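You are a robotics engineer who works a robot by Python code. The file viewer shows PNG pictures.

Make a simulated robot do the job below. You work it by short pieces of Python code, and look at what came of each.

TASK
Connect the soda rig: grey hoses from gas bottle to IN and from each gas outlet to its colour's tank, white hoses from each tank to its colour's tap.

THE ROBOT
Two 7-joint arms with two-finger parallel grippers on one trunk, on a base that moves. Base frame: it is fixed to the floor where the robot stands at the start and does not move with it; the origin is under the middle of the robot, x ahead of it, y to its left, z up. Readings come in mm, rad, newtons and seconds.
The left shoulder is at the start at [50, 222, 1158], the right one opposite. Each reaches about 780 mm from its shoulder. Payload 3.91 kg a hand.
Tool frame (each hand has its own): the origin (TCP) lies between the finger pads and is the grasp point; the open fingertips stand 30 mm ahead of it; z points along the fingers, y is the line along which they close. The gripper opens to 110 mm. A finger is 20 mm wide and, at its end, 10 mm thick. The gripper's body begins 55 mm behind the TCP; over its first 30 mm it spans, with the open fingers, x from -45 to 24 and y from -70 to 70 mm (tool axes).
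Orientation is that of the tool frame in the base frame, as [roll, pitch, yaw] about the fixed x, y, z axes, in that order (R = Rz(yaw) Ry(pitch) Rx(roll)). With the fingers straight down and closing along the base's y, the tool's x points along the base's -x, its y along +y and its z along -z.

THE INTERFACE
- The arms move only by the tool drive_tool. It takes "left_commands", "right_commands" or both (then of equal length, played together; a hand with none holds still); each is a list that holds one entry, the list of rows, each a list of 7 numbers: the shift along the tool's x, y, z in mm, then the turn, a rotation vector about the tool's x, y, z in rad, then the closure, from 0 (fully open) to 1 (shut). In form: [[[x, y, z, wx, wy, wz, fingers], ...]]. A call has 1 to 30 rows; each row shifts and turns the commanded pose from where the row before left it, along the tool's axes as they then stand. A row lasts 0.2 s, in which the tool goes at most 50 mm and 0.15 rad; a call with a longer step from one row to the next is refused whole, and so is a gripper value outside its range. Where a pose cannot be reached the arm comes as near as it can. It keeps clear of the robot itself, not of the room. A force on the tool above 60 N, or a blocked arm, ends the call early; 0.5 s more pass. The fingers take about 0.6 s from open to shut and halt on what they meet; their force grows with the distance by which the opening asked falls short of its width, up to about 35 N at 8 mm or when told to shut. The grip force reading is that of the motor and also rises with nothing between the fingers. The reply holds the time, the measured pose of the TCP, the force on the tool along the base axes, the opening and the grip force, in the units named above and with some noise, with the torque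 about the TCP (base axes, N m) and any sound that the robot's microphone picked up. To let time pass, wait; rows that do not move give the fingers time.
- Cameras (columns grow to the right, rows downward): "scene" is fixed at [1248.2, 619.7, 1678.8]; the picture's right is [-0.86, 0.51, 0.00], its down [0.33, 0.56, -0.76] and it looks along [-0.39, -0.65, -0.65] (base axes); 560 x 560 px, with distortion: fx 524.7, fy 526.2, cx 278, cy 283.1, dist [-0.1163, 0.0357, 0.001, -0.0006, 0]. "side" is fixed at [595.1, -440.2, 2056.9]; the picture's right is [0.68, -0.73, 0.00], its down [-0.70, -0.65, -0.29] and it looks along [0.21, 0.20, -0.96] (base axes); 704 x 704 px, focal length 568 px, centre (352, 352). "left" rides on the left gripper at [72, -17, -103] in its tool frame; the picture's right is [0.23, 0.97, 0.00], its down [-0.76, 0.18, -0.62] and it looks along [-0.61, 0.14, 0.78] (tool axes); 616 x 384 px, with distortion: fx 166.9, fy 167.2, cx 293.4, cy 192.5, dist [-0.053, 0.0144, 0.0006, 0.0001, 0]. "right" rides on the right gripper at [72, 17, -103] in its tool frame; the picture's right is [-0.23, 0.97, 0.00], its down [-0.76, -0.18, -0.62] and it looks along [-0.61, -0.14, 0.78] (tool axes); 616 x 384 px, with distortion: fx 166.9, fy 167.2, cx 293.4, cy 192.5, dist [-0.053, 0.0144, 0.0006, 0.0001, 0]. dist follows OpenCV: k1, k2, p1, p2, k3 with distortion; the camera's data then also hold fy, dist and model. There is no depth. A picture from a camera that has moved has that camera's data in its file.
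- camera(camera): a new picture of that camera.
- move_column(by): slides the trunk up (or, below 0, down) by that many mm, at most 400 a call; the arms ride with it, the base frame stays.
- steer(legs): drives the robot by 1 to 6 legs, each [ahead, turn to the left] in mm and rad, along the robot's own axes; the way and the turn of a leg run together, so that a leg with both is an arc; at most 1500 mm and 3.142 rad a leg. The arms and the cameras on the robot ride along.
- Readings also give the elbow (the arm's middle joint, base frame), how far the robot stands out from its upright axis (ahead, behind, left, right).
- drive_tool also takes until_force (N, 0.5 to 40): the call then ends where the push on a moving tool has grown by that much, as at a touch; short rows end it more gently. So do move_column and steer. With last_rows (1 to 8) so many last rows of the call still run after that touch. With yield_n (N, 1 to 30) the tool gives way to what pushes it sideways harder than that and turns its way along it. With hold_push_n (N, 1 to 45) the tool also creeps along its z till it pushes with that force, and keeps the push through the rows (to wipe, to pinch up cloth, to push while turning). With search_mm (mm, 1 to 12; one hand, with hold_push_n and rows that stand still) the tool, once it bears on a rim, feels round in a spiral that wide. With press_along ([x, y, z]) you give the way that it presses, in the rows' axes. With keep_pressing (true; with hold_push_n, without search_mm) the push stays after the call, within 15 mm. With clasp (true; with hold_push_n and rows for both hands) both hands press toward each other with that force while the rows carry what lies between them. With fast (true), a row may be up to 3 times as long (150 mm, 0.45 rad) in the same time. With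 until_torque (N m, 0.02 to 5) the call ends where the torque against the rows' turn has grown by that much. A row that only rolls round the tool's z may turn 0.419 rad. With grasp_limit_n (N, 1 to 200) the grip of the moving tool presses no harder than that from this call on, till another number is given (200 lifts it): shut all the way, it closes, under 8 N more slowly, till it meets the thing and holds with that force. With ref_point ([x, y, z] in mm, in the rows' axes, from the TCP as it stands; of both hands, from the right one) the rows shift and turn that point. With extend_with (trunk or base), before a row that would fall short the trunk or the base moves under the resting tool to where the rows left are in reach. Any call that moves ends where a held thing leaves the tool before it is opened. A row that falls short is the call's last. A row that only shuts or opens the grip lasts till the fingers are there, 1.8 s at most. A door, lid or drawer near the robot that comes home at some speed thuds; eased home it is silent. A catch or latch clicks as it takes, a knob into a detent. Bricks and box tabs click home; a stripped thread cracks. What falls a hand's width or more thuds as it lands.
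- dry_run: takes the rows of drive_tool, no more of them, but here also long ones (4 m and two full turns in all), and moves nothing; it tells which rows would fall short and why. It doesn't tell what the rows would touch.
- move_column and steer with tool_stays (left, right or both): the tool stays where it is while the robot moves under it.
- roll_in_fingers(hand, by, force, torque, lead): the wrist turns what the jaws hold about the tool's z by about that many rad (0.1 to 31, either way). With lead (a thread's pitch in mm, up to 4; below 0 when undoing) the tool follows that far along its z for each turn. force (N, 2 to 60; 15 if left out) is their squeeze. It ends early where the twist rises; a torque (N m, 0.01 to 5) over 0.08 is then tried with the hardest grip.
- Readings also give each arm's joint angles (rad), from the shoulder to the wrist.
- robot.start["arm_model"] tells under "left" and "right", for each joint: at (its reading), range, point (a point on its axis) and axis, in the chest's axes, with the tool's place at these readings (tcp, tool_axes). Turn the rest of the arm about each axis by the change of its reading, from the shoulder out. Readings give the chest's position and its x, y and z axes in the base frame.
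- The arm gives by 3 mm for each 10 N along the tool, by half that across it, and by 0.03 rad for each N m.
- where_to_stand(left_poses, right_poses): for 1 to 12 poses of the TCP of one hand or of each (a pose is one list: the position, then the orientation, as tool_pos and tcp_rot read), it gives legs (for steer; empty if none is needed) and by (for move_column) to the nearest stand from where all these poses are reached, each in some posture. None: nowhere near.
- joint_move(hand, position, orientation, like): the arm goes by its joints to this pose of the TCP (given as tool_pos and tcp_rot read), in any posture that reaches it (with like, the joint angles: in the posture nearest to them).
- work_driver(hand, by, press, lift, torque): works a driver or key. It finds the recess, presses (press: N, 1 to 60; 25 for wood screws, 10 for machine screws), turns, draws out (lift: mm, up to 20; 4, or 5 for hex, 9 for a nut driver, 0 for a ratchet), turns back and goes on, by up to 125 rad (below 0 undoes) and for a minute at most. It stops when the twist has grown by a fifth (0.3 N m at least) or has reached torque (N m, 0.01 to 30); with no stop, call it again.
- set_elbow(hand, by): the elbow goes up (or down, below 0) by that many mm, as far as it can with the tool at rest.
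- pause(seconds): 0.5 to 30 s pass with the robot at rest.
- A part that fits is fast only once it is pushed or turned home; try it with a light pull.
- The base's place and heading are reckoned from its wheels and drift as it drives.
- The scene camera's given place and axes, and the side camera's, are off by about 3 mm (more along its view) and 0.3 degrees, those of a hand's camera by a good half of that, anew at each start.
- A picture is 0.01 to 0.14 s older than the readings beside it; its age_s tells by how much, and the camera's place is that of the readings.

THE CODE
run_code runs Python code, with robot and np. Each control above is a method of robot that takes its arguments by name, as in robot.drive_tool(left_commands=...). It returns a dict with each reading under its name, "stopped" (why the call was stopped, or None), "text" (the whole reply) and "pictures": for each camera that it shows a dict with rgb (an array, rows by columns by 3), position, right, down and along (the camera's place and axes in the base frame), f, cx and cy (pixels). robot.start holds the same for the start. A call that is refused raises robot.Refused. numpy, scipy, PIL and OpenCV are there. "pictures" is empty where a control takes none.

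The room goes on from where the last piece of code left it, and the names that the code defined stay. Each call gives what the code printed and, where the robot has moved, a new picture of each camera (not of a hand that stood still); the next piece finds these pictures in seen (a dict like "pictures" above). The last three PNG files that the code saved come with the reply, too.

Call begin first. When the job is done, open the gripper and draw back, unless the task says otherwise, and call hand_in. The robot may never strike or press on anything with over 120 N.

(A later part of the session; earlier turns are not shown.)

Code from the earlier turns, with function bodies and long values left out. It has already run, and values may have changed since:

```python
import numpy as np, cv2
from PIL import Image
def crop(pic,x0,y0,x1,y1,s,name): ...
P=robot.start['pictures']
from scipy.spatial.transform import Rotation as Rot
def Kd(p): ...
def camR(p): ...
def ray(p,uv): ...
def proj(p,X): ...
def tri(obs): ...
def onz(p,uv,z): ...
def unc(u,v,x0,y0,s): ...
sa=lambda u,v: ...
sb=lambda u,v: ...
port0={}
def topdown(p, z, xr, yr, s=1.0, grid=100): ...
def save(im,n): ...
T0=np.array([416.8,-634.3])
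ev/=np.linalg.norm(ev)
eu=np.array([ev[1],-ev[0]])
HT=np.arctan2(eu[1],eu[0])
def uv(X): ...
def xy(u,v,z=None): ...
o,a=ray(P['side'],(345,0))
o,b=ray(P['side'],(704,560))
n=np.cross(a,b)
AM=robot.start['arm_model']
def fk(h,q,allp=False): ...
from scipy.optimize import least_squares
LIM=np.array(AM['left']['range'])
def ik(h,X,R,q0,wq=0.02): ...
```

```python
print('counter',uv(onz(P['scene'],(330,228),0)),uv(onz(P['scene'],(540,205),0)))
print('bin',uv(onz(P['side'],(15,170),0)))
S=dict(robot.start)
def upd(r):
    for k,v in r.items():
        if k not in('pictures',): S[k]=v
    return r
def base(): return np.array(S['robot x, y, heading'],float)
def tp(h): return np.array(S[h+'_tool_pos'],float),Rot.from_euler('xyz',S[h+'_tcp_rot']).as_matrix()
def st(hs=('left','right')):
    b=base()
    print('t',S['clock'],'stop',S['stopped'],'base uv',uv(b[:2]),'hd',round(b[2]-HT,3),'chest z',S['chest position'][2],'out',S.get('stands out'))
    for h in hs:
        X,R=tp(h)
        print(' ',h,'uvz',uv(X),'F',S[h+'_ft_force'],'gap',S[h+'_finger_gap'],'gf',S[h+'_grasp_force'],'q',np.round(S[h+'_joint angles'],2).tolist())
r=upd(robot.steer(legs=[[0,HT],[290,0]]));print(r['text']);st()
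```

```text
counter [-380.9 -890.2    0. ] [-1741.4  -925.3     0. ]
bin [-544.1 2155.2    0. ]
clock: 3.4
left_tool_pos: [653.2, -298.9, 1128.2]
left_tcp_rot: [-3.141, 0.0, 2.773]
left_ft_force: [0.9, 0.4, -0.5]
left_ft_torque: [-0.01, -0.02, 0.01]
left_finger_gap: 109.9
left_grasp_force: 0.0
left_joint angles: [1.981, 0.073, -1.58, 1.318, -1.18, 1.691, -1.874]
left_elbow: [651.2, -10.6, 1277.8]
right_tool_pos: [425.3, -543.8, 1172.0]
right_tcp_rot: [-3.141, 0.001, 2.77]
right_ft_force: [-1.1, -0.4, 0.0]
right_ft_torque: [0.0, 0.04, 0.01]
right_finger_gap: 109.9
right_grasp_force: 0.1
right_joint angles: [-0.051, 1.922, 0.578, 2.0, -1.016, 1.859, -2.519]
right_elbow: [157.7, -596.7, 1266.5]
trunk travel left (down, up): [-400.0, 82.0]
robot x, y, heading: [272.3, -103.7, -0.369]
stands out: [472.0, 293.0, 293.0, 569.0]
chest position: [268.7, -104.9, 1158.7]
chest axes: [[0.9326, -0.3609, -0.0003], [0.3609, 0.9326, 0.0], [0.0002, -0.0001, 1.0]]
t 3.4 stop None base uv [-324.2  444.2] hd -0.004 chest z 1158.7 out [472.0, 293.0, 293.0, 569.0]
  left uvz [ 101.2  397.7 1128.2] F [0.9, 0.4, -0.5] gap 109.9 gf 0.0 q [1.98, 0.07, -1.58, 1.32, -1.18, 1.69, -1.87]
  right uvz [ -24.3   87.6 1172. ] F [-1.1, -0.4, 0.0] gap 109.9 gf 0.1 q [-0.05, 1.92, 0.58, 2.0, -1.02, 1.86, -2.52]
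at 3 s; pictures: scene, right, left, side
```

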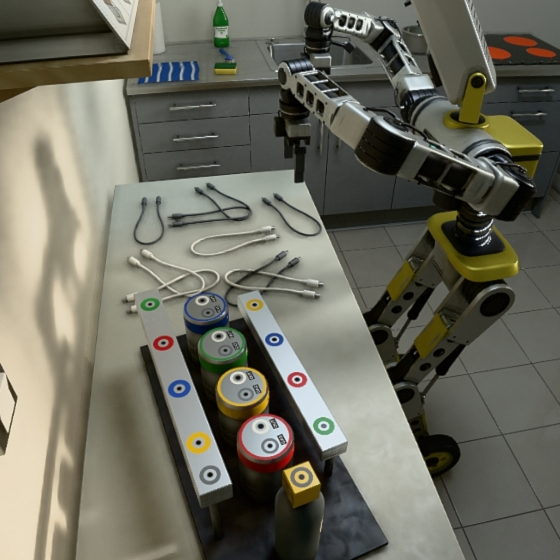

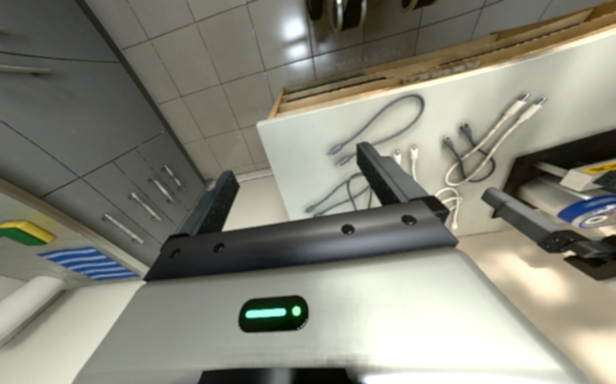

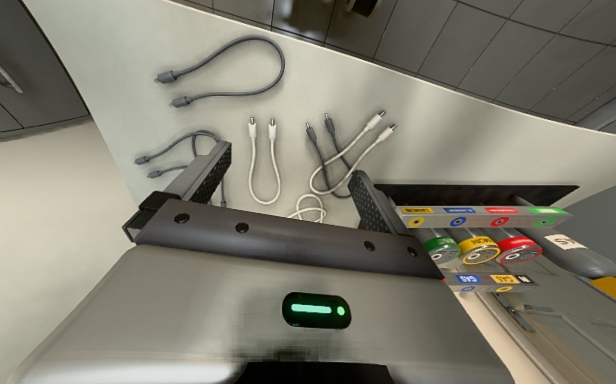

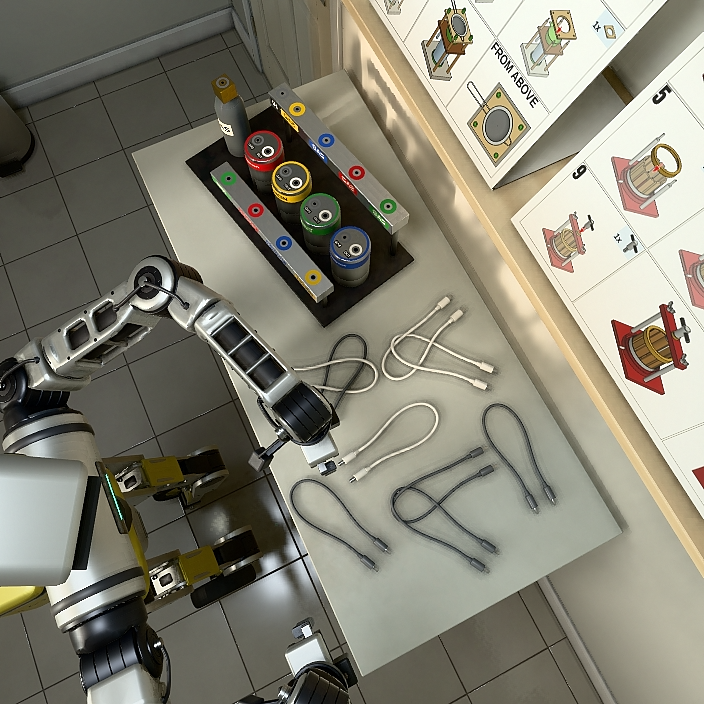

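```python
RT=Rot.from_euler('z',HT).as_matrix()
def W(p): return xy(p[0],p[1],p[2])          # table coords -> base frame
Z=np.array([0,0,1.])
def hdir(deg): a=np.radians(deg)+HT; return np.array([np.cos(a),np.sin(a),0])
def pickR(phi,th=45):
    s=hdir(phi);t=np.radians(th);z=np.sin(t)*s-np.cos(t)*Z;x=np.cos(t)*s+np.sin(t)*Z
    return np.array([x,np.cross(z,x),z]).T
def insR(psi,th=45):
    h=hdir(psi);t=np.radians(th);z=np.cos(t)*h-np.sin(t)*Z;x=-np.sin(t)*h-np.cos(t)*Z
    return np.array([x,np.cross(z,x),z]).T
GR={'left':0.,'right':0.}
def gapc(g): return float(np.clip(1-g/110.,0,1))
def path(h,wps,step=30.,ang=0.12,n=None,start=None):
    X,R=tp(h) if start is None else start; out=[(X,R)]
    for X1,R1 in wps:
        X1=X if X1 is None else np.array(X1,float); R1=R if R1 is None else R1
        rv=Rot.from_matrix(R.T@R1).as_rotvec()
        m=max(1,int(np.ceil(max(np.linalg.norm(X1-X)/step,np.linalg.norm(rv)/ang)))) if n is None else n
        for i in range(1,m+1): out.append((X+(X1-X)*i/m,R@Rot.from_rotvec(rv*i/m).as_matrix()))
        X,R=X1,R1
    return out
def torows(pp,g):
    return [[float(a) for a in np.r_[R0.T@(X1-X0),Rot.from_matrix(R0.T@R1).as_rotvec(),g]] for (X0,R0),(X1,R1) in zip(pp[:-1],pp[1:])]
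def play(rows,**kw):
    n=max(len(v) for v in rows.values())
    for h in rows: rows[h]=rows[h]+[[0,0,0,0,0,0,GR[h]]]*(n-len(rows[h]))
    for i in range(0,n,30):
        r=upd(robot.drive_tool(**{h+'_commands':[v[i:i+30]] for h,v in rows.items()},**kw))
        if r['stopped']: print('STOPPED:',r['stopped']); break
    return r
def go(h,X=None,R=None,g=None,step=30.,ang=0.12,wps=None,**kw):
    if g is not None: GR[h]=g
    return play({h:torows(path(h,wps or [(X,R)],step,ang),GR[h])},**kw)
def dry(h,wps):
    pp=path(h,wps,n=1); r=robot.dry_run(**{h+'_commands':[torows(pp,GR[h])]}); print(r['text']); return r
def grip(h,g,**kw):
    GR[h]=g; return play({h:[[0,0,0,0,0,0,g]]*2},**kw)
def cam(c):
    return robot.camera(camera=c)['pictures'][c]
pl=np.array([568,-507,882.]); print(uv(pl))
R=pickR(-69); X=pl-R@np.array([-6,0,26])+np.array([0,0,60])
dry('left',[(X,R)])
```

```text
[ 95.9 172.9 882. ]
every row is in reach
at 3 s; pictures: scene, side
```

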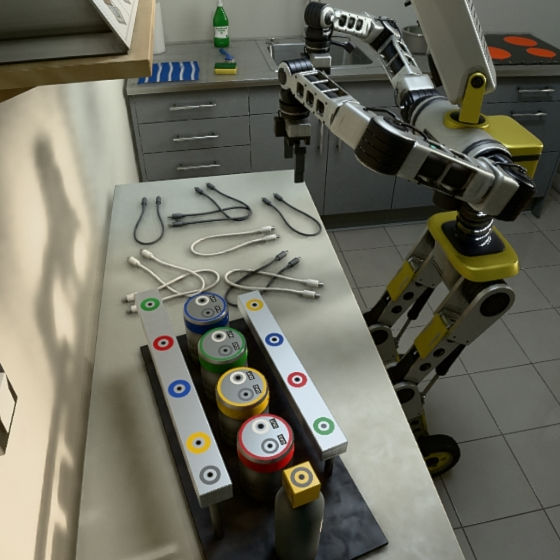

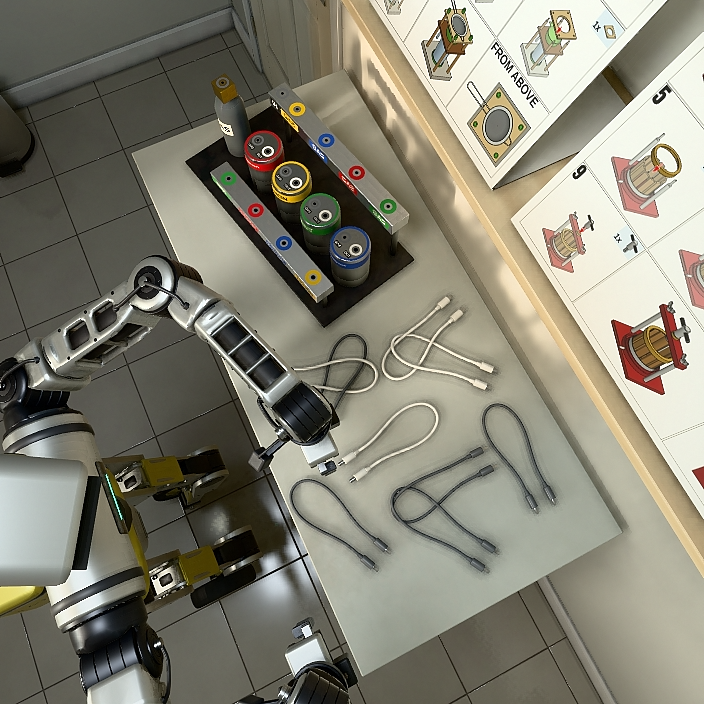

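```python
r=go('left',wps=[(X+[0,0,60],R),(X,R)],g=gapc(36));st(['left'])
print(tp('left')[0]-X, Rot.from_matrix(tp('left')[1]@R.T).as_rotvec()*57.3)
print(r['pictures'].keys())
p1=cam('left');crop(p1,200,90,420,240,5,'a.png')
save(topdown(p1,882,(500,680),(-600,-400),5,20),'b.png')
```

```text
t 7.8 stop None base uv [-323.8  444.1] hd -0.004 chest z 1159.1 out [462.0, 293.0, 293.0, 569.0]
  left uvz [ 89.2 185.  964.5] F [0.2, -0.6, 0.4] gap 35.8 gf 0.1 q [1.81, -0.25, -2.03, 1.38, -1.74, 0.41, 0.69]
[-1.9 -0.4 -0.1] [ 0.   0.  -0.2]
dict_keys([])
at 8 s; pictures: scene, left, side, a.png, b.png
```

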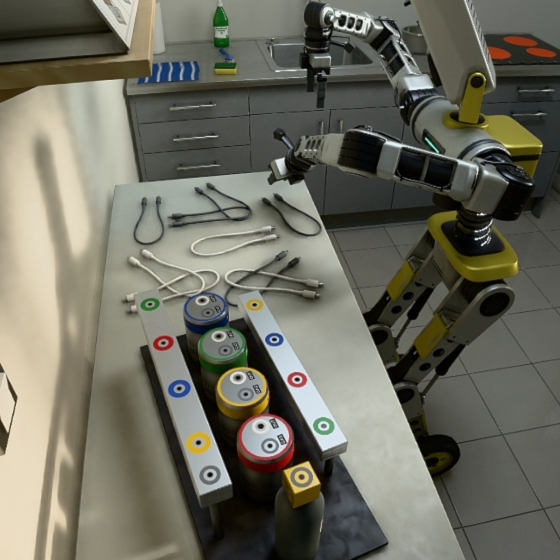

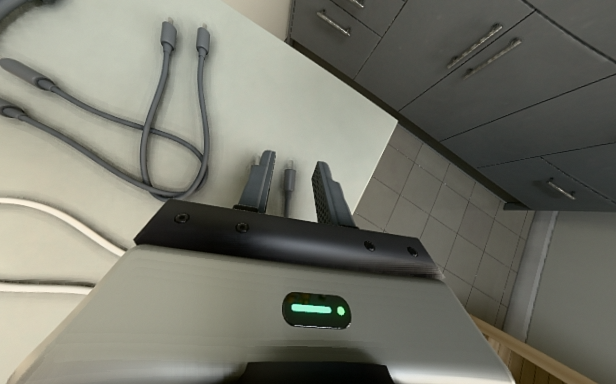

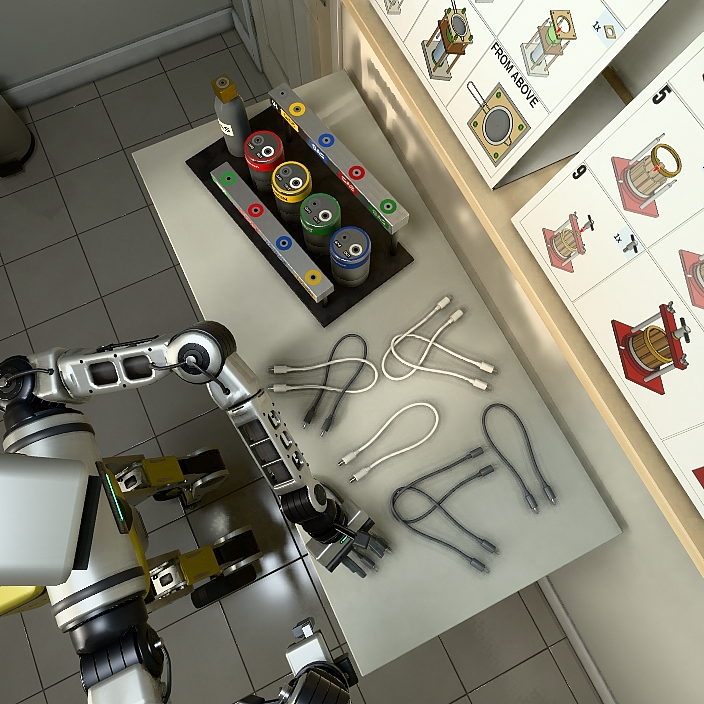

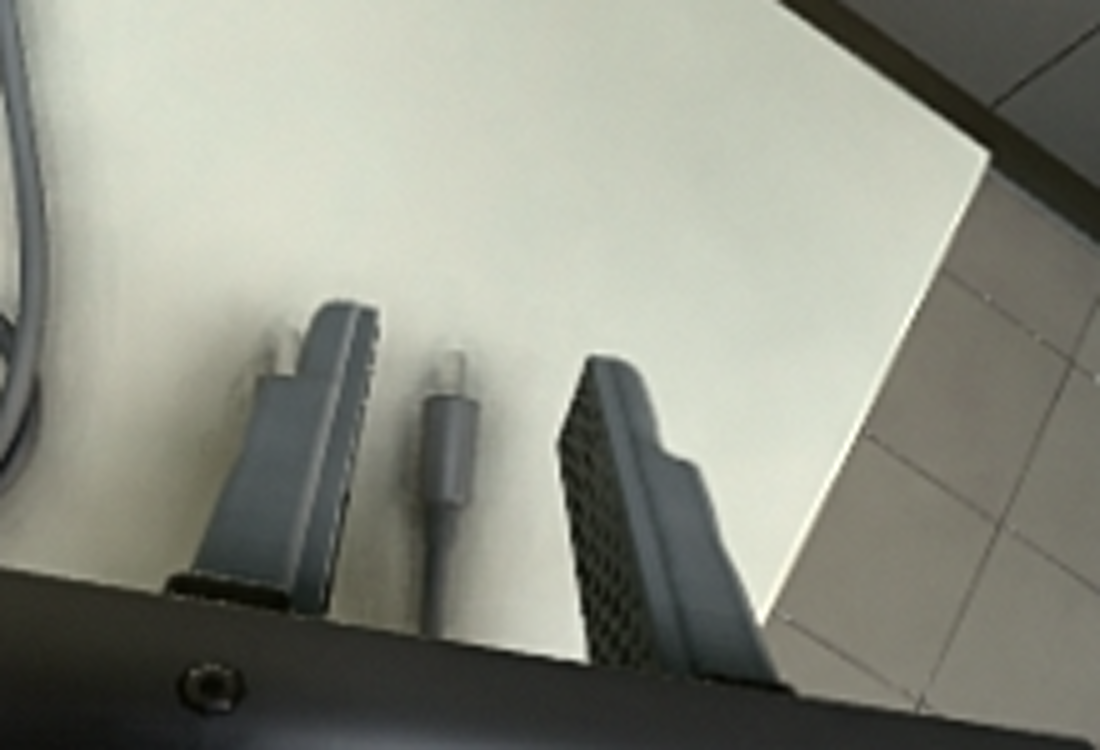

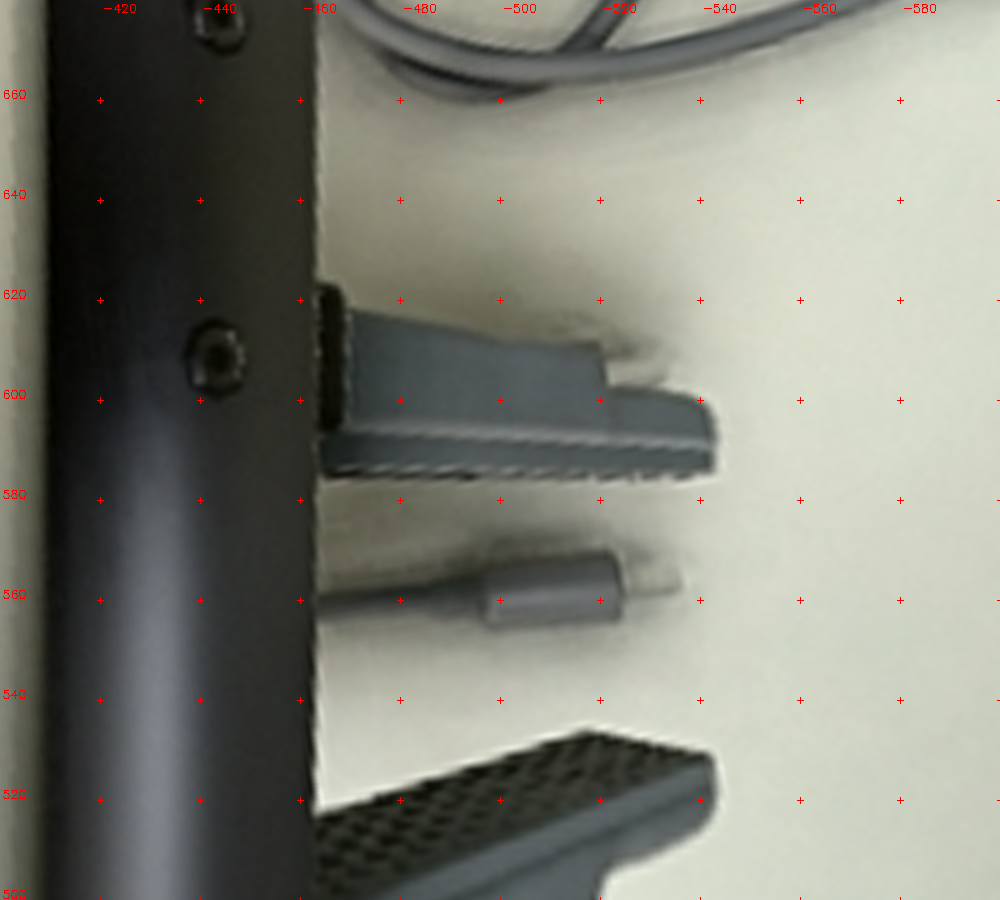

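```python
def snap(h):
    r=robot.camera(camera=h); upd(r); p=r['pictures'][h]; 
    return p
r=robot.camera(camera='left'); print(r.keys())
def camtool(h,p):
    X,R=tp(h); return R.T@(p['position']-X), R.T@camR(p)
ct,cR=camtool('left',p1); print(ct,np.round(cR,4).tolist())
X,R=tp('left')
for x in (10,-10):
  for y in (-17.9,17.9):
    q=proj(p1,X+R@np.array([x,y,30])); print(x,y,(q-[200,90]+.5)*5-.5)
def planeview(p,O,e1,e2,r1,r2,s=6,grid=10):
    # picture: right = e1, up = e2
    a=np.arange(r1[0],r1[1],1/s); b=np.arange(r2[1],r2[0],-1/s)
    A,B=np.meshgrid(a,b); Wd=O+A.reshape(-1,1)*e1+B.reshape(-1,1)*e2
    K,d=Kd(p); Xc=(Wd-p['position'])@camR(p)
    x=Xc[:,0]/Xc[:,2];y=Xc[:,1]/Xc[:,2];r2_=x*x+y*y;k=1+d[0]*r2_+d[1]*r2_*r2_
    xd=x*k+2*d[2]*x*y+d[3]*(r2_+2*x*x); yd=y*k+d[2]*(r2_+2*y*y)+2*d[3]*x*y
    u=(K[0,0]*xd+K[0,2]);v=(K[1,1]*yd+K[1,2]);u[Xc[:,2]<=0]=-10
    im=cv2.remap(p['rgb'],u.reshape(A.shape).astype(np.float32),v.reshape(A.shape).astype(np.float32),cv2.INTER_CUBIC)
    if grid:
        for g1 in np.arange(np.ceil(r1[0]/grid)*grid,r1[1],grid):
            c=int(round((g1-r1[0])*s)); cv2.putText(im,str(int(g1)),(c-8,12),0,0.4,(255,0,0),1)
            for g2 in np.arange(np.ceil(r2[0]/grid)*grid,r2[1],grid):
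                rr=int(round((r2[1]-g2)*s)); cv2.drawMarker(im,(c,rr),(255,0,0),cv2.MARKER_CROSS,11 if g1==0 and g2==0 else 5,1)
        for g2 in np.arange(np.ceil(r2[0]/grid)*grid,r2[1],grid):
            rr=int(round((r2[1]-g2)*s)); cv2.putText(im,str(int(g2)),(2,rr+4),0,0.4,(255,0,0),1)
    return im
# second view from lower down, for the plug's height
Xh=X.copy()
r=go('left',X+[0,0,-30]); p2=cam('left')
O=np.array([562,-510,882.]); s_=hdir(-65); e1=np.cross(s_,Z)
save(np.hstack([planeview(p,O,e1,s_,(-25,25),(-40,40),8) for p in (p1,p2,P['side'])]),'a.png')
print(tp('left')[0]-X)
```

```text
dict_keys(['stopped', 'text', 'taken', 'pictures'])
[  71.1  -17.7 -105.6] [[0.2273, -0.7613, -0.6072], [0.9738, 0.1773, 0.1423], [-0.0006, -0.6236, 0.7817]]
10 -17.9 [386.7 293.2]
10 17.9 [585.1 336.3]
-10 -17.9 [368.6 391.8]
-10 17.9 [552.9 428.7]
[  1.1   0.7 -28.8]
at 8 s; pictures: scene, left, side, a.png
```

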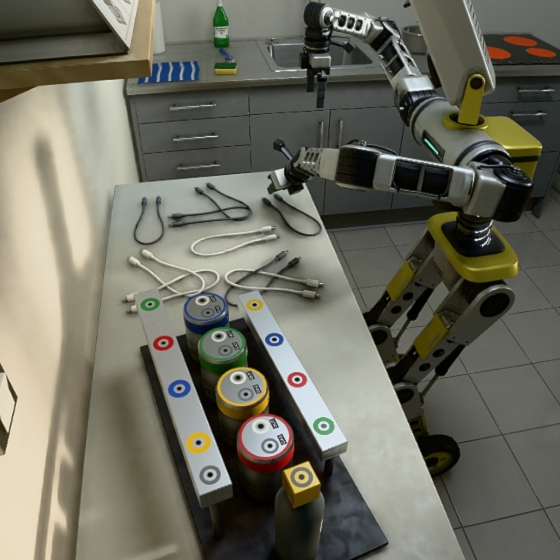

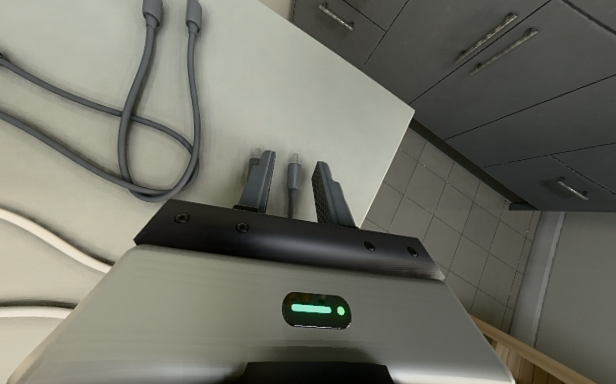

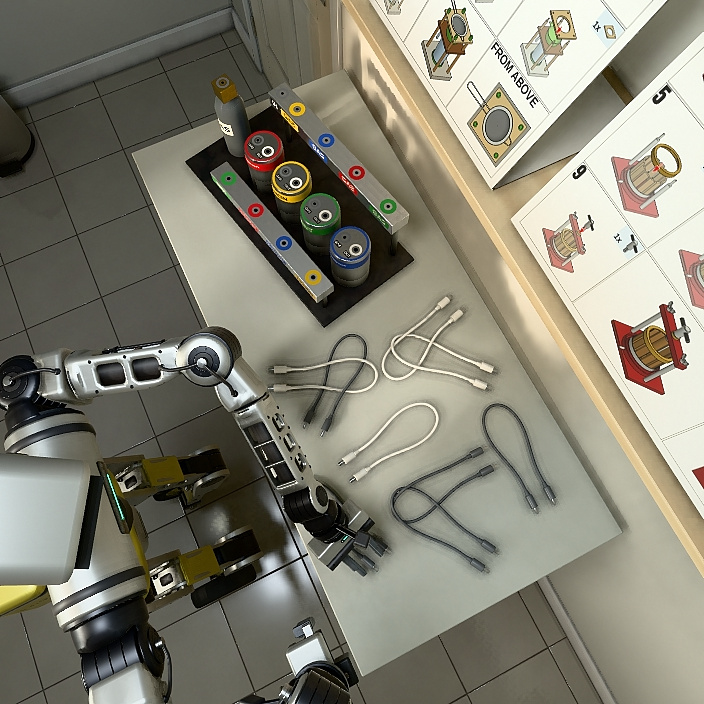

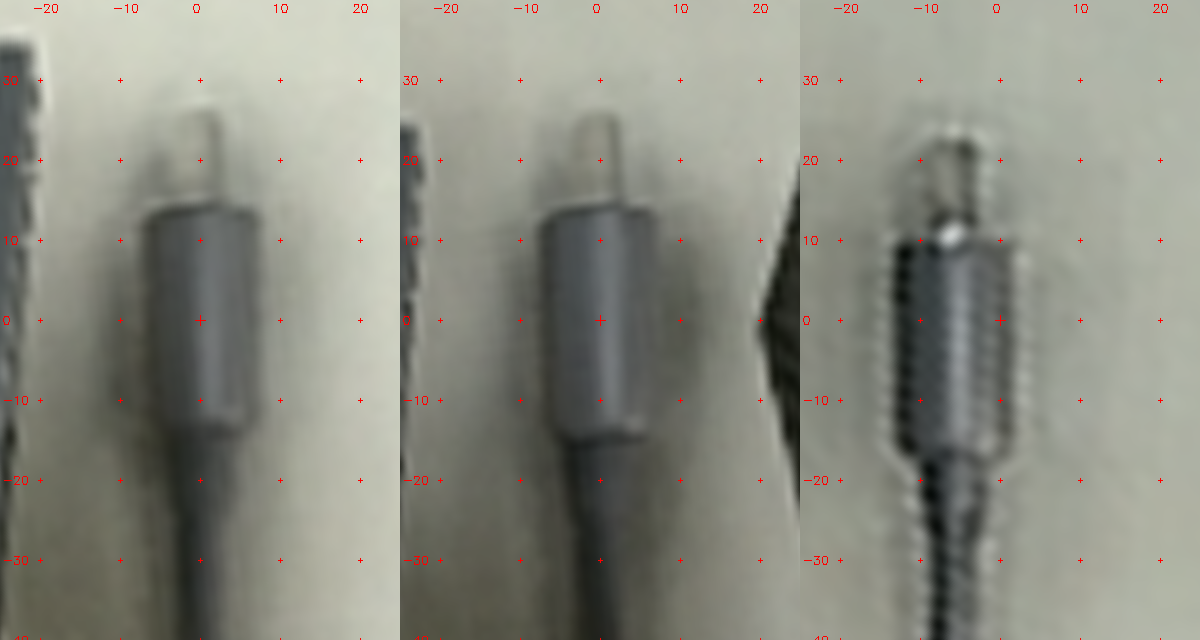

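```python
A=[];C=[]
for i in range(8):
    upd(robot.pause(seconds=0.5)); A.append(np.r_[tp('left')[0],np.array(S['left_tcp_rot'])*57.3,S['chest position'],S['left_ft_force']]); p=cam('left'); C.append(p['position']); 
A=np.array(A);C=np.array(C);print(A);print(C)
X,R=tp('left');X=A[:,:3].mean(0);print(R.T@(C.mean(0)-X)); print(np.round(R.T@camR(p),4).tolist())
print(robot.camera(camera='left')['text'])
```

```text
[[ 567.1 -492.3  935.3 -179.8  -44.9  -90.1  269.2 -105.1 1156.1    0.2    0.9    0.5]
 [ 567.1 -492.4  935.3 -179.8  -44.9  -90.1  269.2 -105.1 1156.1   -0.2    0.3   -0.5]
 [ 567.  -492.4  935.3 -179.8  -44.9  -90.1  269.2 -105.1 1156.1   -0.3    0.6   -0.6]
 [ 567.  -492.4  935.3 -179.8  -44.9  -90.1  269.2 -105.1 1156.1    0.5   -0.3   -0.2]
 [ 567.1 -492.4  935.3 -179.8  -44.9  -90.1  269.2 -105.1 1156.1    0.4   -0.5   -0.2]
 [ 567.1 -492.4  935.3 -179.8  -44.9  -90.1  269.2 -105.1 1156.1    0.2   -0.1   -0.7]
 [ 567.1 -492.4  935.3 -179.8  -44.9  -90.1  269.2 -105.1 1156.1    0.    -0.3   -0.6]
 [ 567.1 -492.4  935.3 -179.8  -44.9  -90.1  269.2 -105.1 1156.1    0.5   -0.2    0.2]]
[[ 584.7 -468.5 1060.6]
 [ 584.7 -468.6 1060.7]
 [ 584.7 -468.6 1060.7]
 [ 584.7 -468.6 1060.7]
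 [ 584.7 -468.6 1060.7]
 [ 584.7 -468.6 1060.7]
 [ 584.7 -468.6 1060.7]
 [ 584.7 -468.6 1060.7]]
[  71.6  -18.  -105.6]
[[0.2273, -0.7624, -0.6059], [0.9738, 0.1762, 0.1435], [-0.0027, -0.6227, 0.7825]]
taken
at 13 s; pictures: scene, side
```

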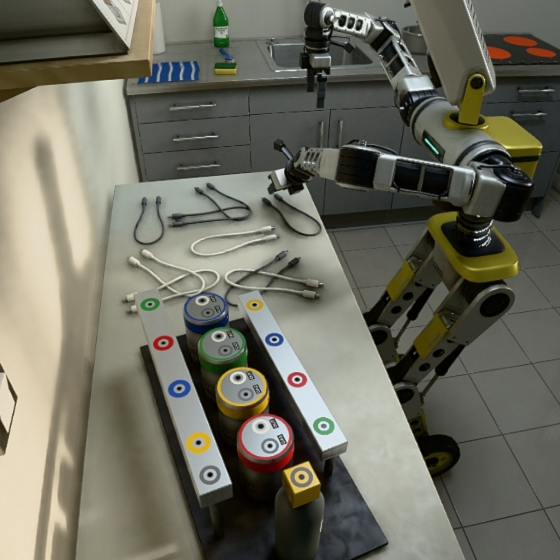

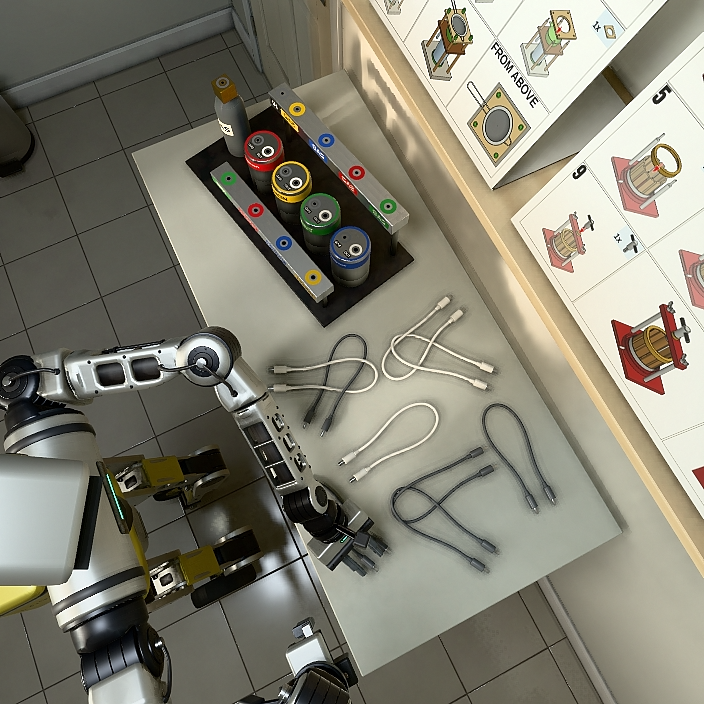

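```python
def mountR(sg):
    al=np.array([-0.6072,0.1423*sg,0.7817]); ri=np.array([0.2273*sg,0.9738,0.]); al/=np.linalg.norm(al); ri-=al*(ri@al); ri/=np.linalg.norm(ri)
    return np.array([ri,np.cross(al,ri),al]).T
MT={'left':np.array([72,-17,-103.]),'right':np.array([72,17,-103.])}; MR={'left':mountR(1),'right':mountR(-1)}
def toolcam(h,p):
    q=dict(p); q['position']=MT[h].copy(); q['right'],q['down'],q['along']=MR[h].T; return q
def hcam(h,p=None):
    p=cam(h) if p is None else p
    X,R=tp(h); q=dict(p); q['position']=X+R@MT[h]; q['right'],q['down'],q['along']=(R@MR[h]).T; q['X']=X;q['R']=R; return q
def cornerview(h,p,g,s=10,w=16):
    q=toolcam(h,p); out=[]
    for y in (-g/2,g/2):
        c=proj(q,[0,y,30]); x0,y0=int(c[0])-w,int(c[1])-w-4
        im=cv2.resize(p['rgb'][y0:y0+2*w+8,x0:x0+2*w],None,fx=s,fy=s,interpolation=cv2.INTER_CUBIC)
        im=(255*(im/255.)**0.6).astype(np.uint8)
        for x in (10,-10):
            a=(proj(q,[x,y,30])-[x0,y0]+.5)*s-.5; cv2.drawMarker(im,(int(a[0]),int(a[1])),(255,0,0),cv2.MARKER_CROSS,9,1)
            b=(proj(q,[x,y,10])-[x0,y0]+.5)*s-.5; cv2.line(im,(int(a[0]),int(a[1])),(int(b[0]),int(b[1])),(255,0,0),1)
        out.append(im)
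    return np.hstack(out)
save(np.hstack([cornerview('left',P['left'],109.9),cornerview('left',p2,35.8)]),'a.png')
pr110=cam('right')
grip('right',gapc(36)); pr36=cam('right'); print(S['right_finger_gap'])
save(np.hstack([cornerview('right',pr110,109.9),cornerview('right',pr36,S['right_finger_gap'])]),'b.png')
```

```text
35.9
at 14 s; pictures: scene, right, side, a.png, b.png
```

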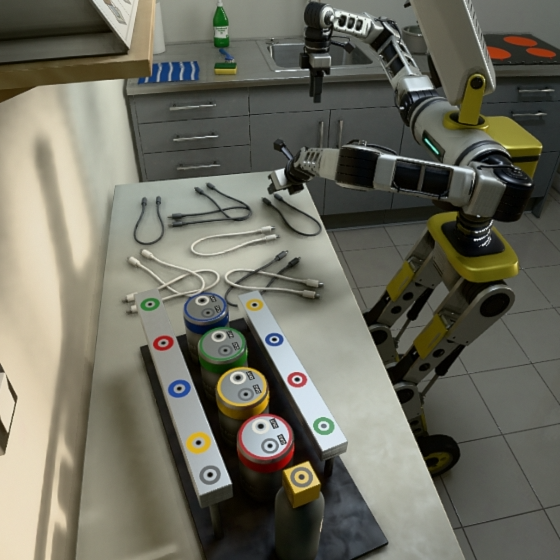

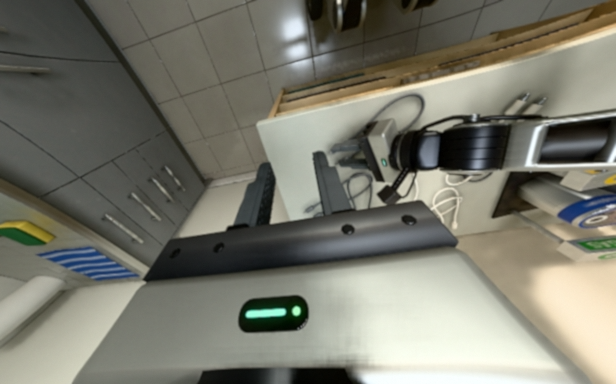

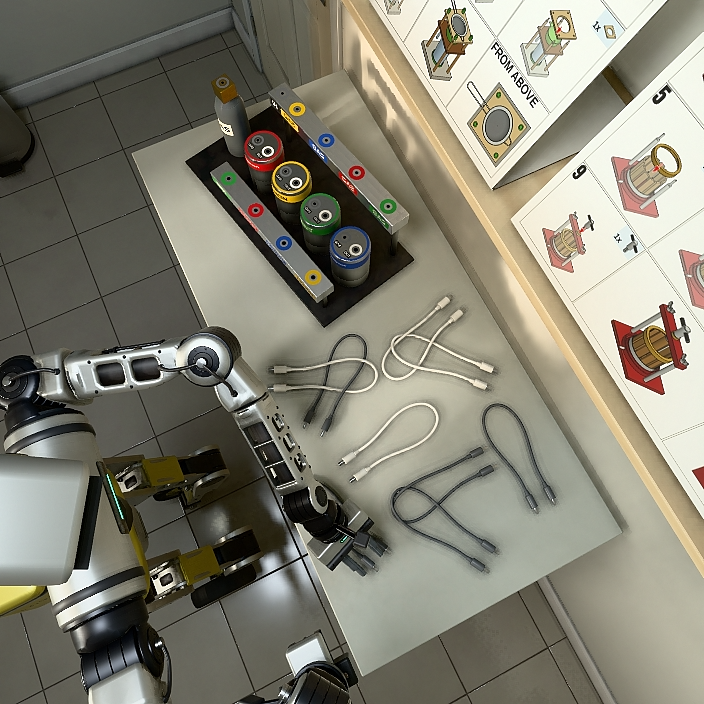

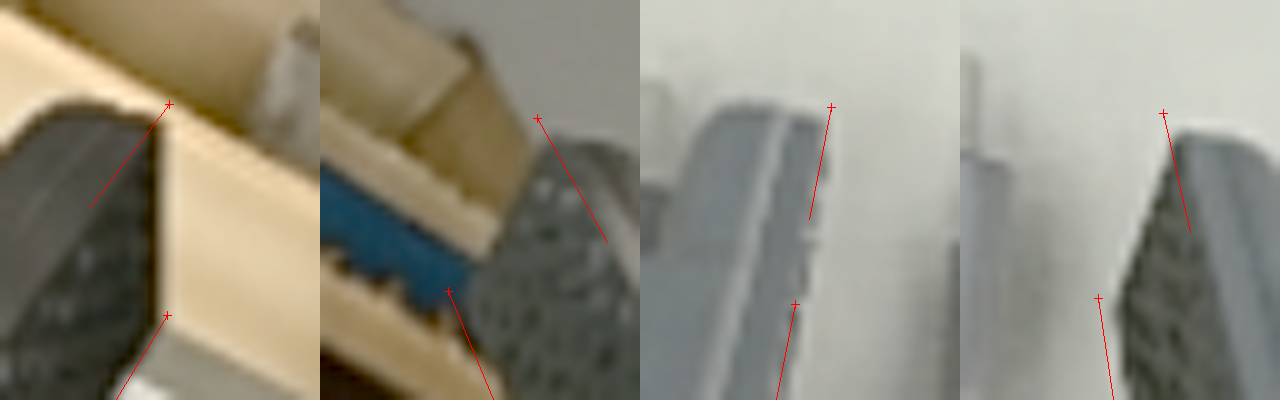

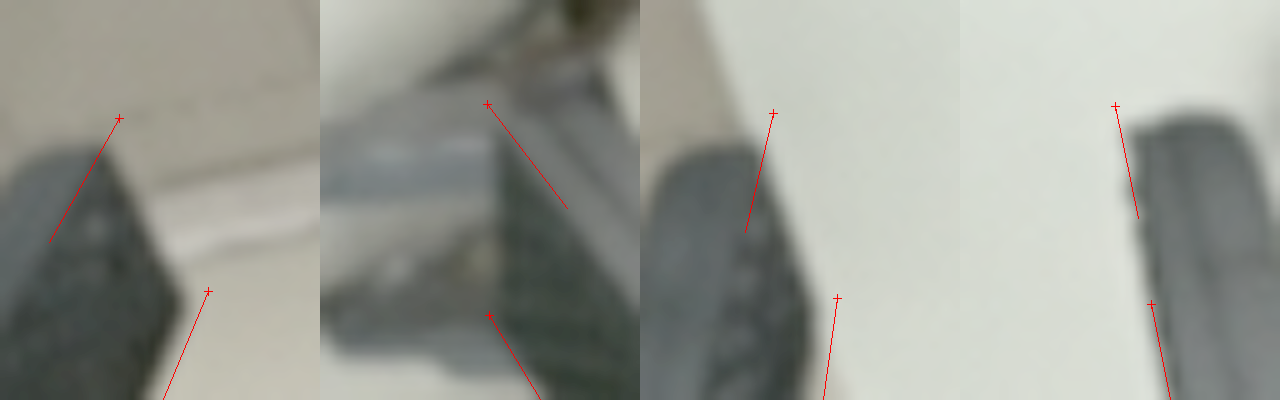

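```python
ZT=875.; CORN=np.array([-10,0,30.])
def pickview(h,zp=None,r1=(-30,30),r2=(-30,50),s=8,p=None):
    # top view in the plane of the plug's axis; origin under the low fingertip corner, up = stem direction
    p=hcam(h,p); X,R=p['X'],p['R']; O=X+R@CORN; O[2]=ZT+7 if zp is None else zp
    sd=np.cross(Z,R[:,1]); sd/=np.linalg.norm(sd)
    if sd@R[:,0]<0: sd=-sd
    e1=np.cross(sd,Z); PV[h]=(O,e1,sd)
    return planeview(p,O,e1,sd,r1,r2,s)
PV={}
R=pickR(-65); X=O-5*s_-R@CORN; X[2]=ZT+15-(R@CORN)[2]
go('left',X,R,g=gapc(32)); st(['left'])
save(pickview('left'),'a.png')
```

```text
t 14.3 stop None base uv [-323.8  444.2] hd -0.004 chest z 1156.1 out [452.0, 293.0, 293.0, 568.0]
  left uvz [ 84.2 185.6 918.2] F [0.7, -0.5, 0.2] gap 31.8 gf 0.1 q [1.66, -0.26, -2.02, 1.38, -2.07, 0.48, 0.96]
at 14 s; pictures: scene, left, side, a.png
```

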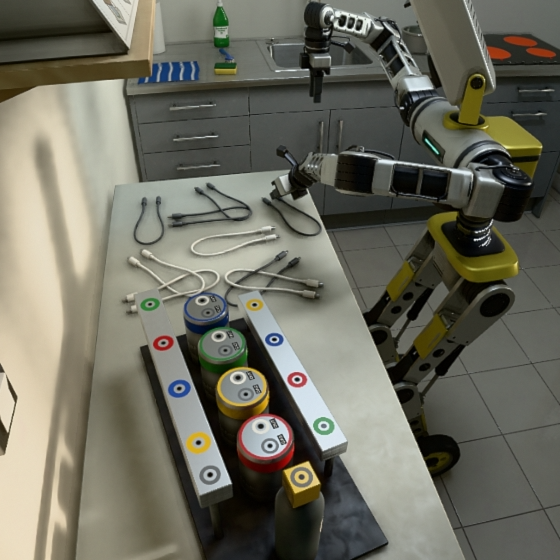

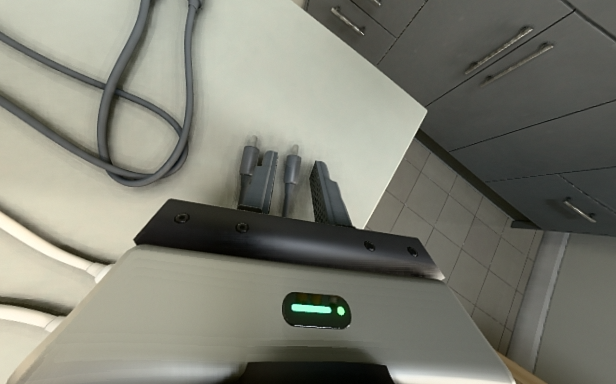

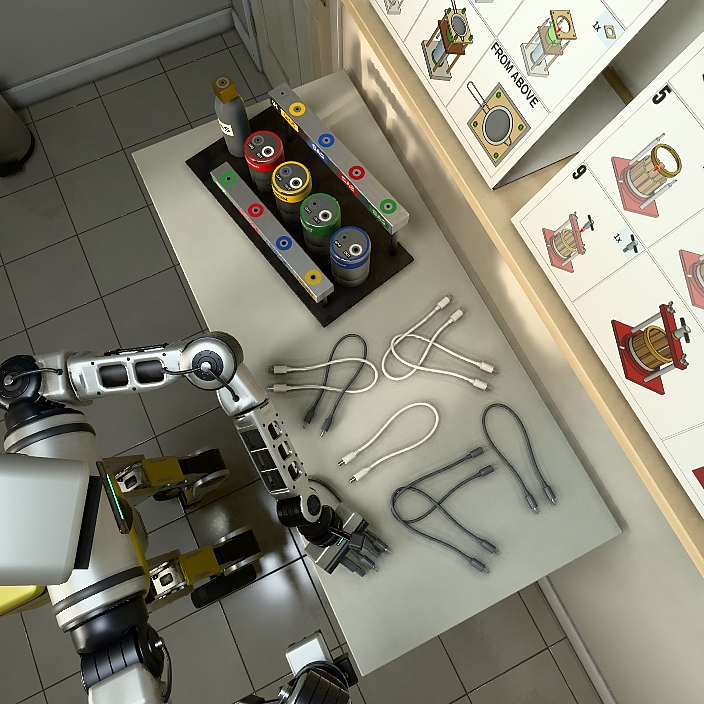

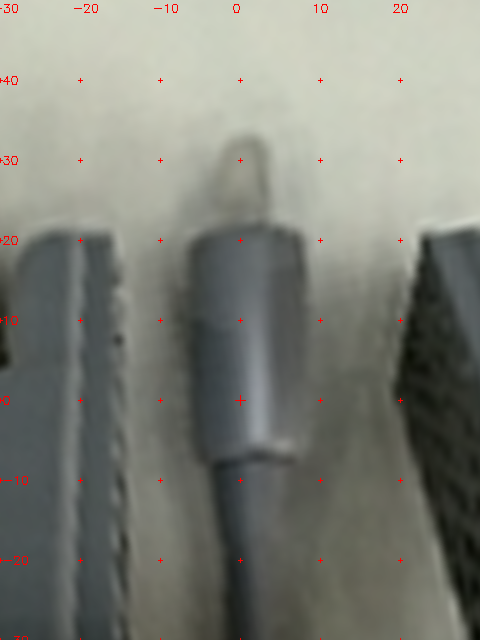

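```python
def rel(h,d,step=30.,g=None,**kw):
    X,R=tp(h); return go(h,X+np.array(d,float),R,g=g,step=step,**kw)
O_,e1,sd=PV['left']
rel('left',e1*1.0+sd*1.0-Z*8)
r=rel('left',-Z*14,step=1.0,until_force=3); print(r['text'])
X,R=tp('left'); print('corner z',(X+R@CORN)[2])
save(pickview('left'),'a.png')
```

```text
STOPPED: stopped in row 5 (left hand): the force on the tool changed by as much as was asked; the commanded pose now lies on the row's line, as far along as the tool got
clock: 16.4
left_tool_pos: [560.4, -492.4, 907.9]
left_tcp_rot: [3.134, -0.789, -1.494]
left_ft_force: [-0.1, 0.6, 0.0]
left_ft_torque: [0.01, -0.01, 0.02]
left_finger_gap: 31.8
left_grasp_force: 0.0
left_joint angles: [1.6, -0.246, -1.99, 1.361, -2.108, 0.517, 0.923]
left_elbow: [629.7, -104.4, 1154.8]
right_tool_pos: [425.5, -543.9, 1172.1]
right_tcp_rot: [-3.141, 0.001, 2.77]
right_ft_force: [-0.6, 0.5, 0.2]
right_ft_torque: [0.02, -0.01, 0.0]
right_finger_gap: 35.9
right_grasp_force: 0.1
right_joint angles: [-0.047, 1.932, 0.578, 1.988, -1.005, 1.862, -2.524]
right_elbow: [157.9, -595.7, 1269.4]
left joints allow a turn about the tool's z of: [4.363, -2.967]
trunk travel left (down, up): [-396.0, 87.0]
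robot x, y, heading: [272.7, -103.9, -0.369]
stands out: [452.0, 293.0, 293.0, 568.0]
chest position: [269.8, -105.3, 1153.7]
chest axes: [[0.9326, -0.361, 0.0001], [0.361, 0.9326, 0.0], [-0.0001, 0.0001, 1.0]]
stopped in row 5 (left hand): the force on the tool changed by as much as was asked; the commanded pose now lies on the row's line, as far along as the tool got
corner z 879.6674590173174
at 16 s; pictures: scene, left, side, a.png
```

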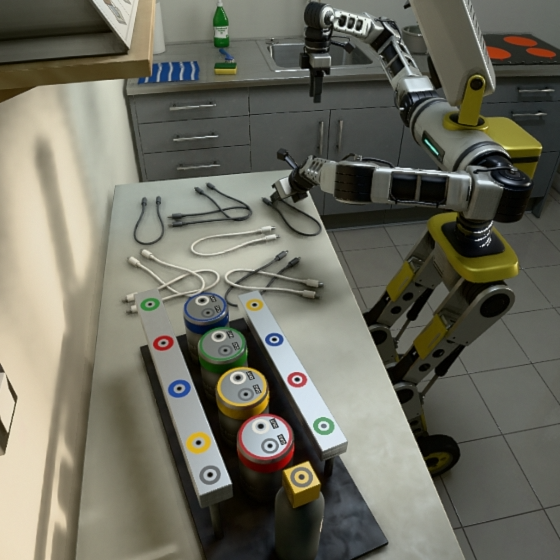

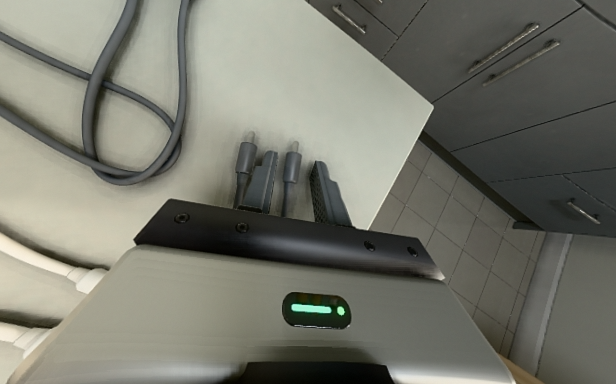

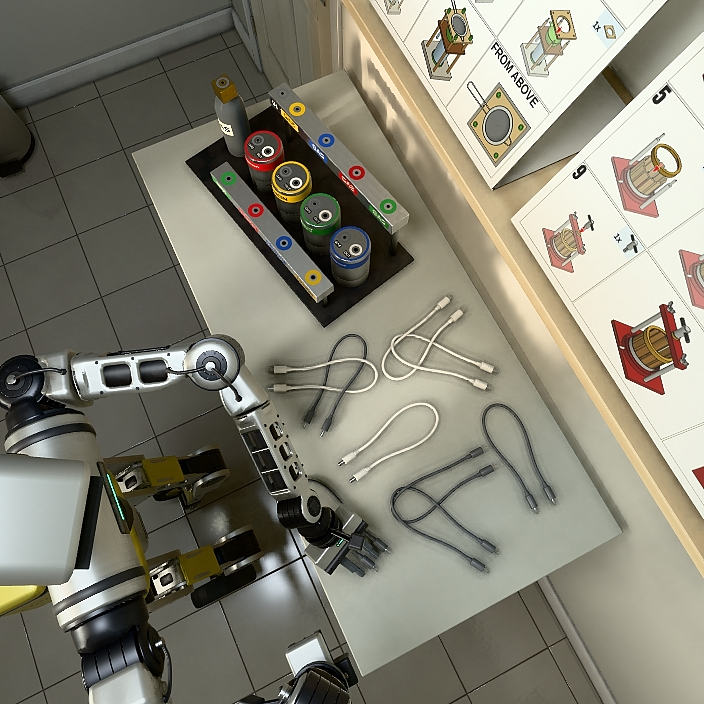

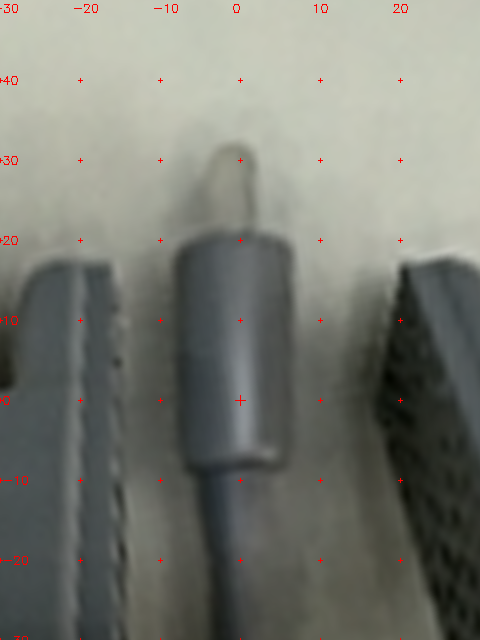

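```python
for i in range(8):
    X,R=tp('left')
    r=play({'left':[list(np.r_[R.T@(-Z*1.0),0,0,0,GR['left']])]+[[0,0,0,0,0,0,GR['left']]]*3})
    X,R=tp('left'); print(round((X+R@CORN)[2],1),S['left_ft_force'],S['left_ft_torque'],S['chest position'][2])
    if S['left_ft_force'][2]>5: break
```

```text
879.6 [0.5, 1.4, 2.9] [0.03, -0.08, -0.02] 1153.7
879.7 [0.9, 1.3, 4.8] [-0.01, -0.13, 0.02] 1153.7
879.6 [-0.2, 1.0, 6.2] [-0.05, -0.12, 0.01] 1153.7
at 19 s; pictures: scene, side
```

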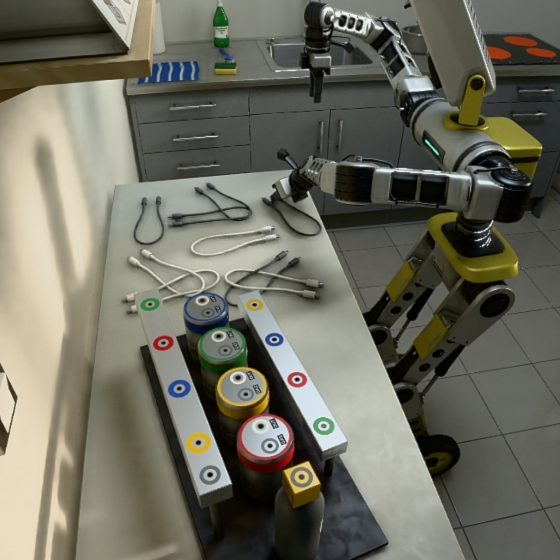

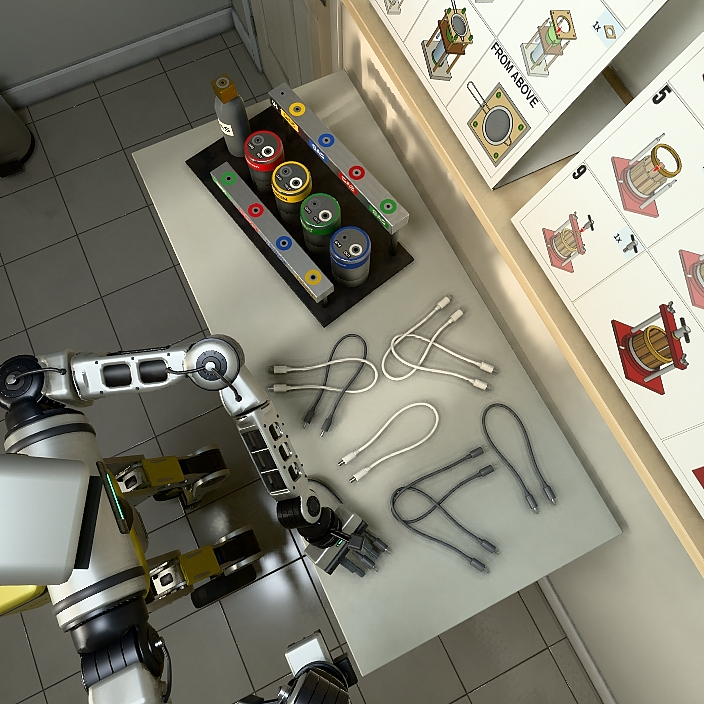

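```python
ZT=879.6
rel('left',Z*3.5); st(['left'])
grip('left',1.0); st(['left'])
a=pickview('left')
rel('left',Z*100,step=15); st(['left'])
X,R=tp('left')
b=pickview('left',zp=(X+R@CORN)[2]+6.5)
save(np.hstack([a,b]),'a.png')
ps=cam('scene'); crop(ps,200,100,380,260,5,'b.png')
```

```text
t 19.6 stop None base uv [-323.8  444.1] hd -0.004 chest z 1153.6 out [450.0, 293.0, 293.0, 568.0]
  left uvz [ 81.3 184.3 907.4] F [0.4, -0.8, 0.5] gap 32.0 gf 0.0 q [1.6, -0.24, -1.99, 1.37, -2.12, 0.52, 0.93]
t 20.4 stop None base uv [-323.8  444.1] hd -0.004 chest z 1153.7 out [451.0, 293.0, 293.0, 568.0]
  left uvz [ 83.2 184.8 908. ] F [-0.2, -0.1, 0.7] gap 13.4 gf 34.5 q [1.6, -0.25, -1.99, 1.36, -2.11, 0.52, 0.92]
t 22.2 stop None base uv [-323.8  444.2] hd -0.004 chest z 1155.8 out [451.0, 293.0, 293.0, 568.0]
  left uvz [  81.1  184.1 1008.9] F [0.1, 0.0, -0.3] gap 13.4 gf 35.4 q [1.8, -0.2, -1.84, 1.44, -1.83, 0.62, 0.77]
at 22 s; pictures: scene, left, side, a.png, b.png
```

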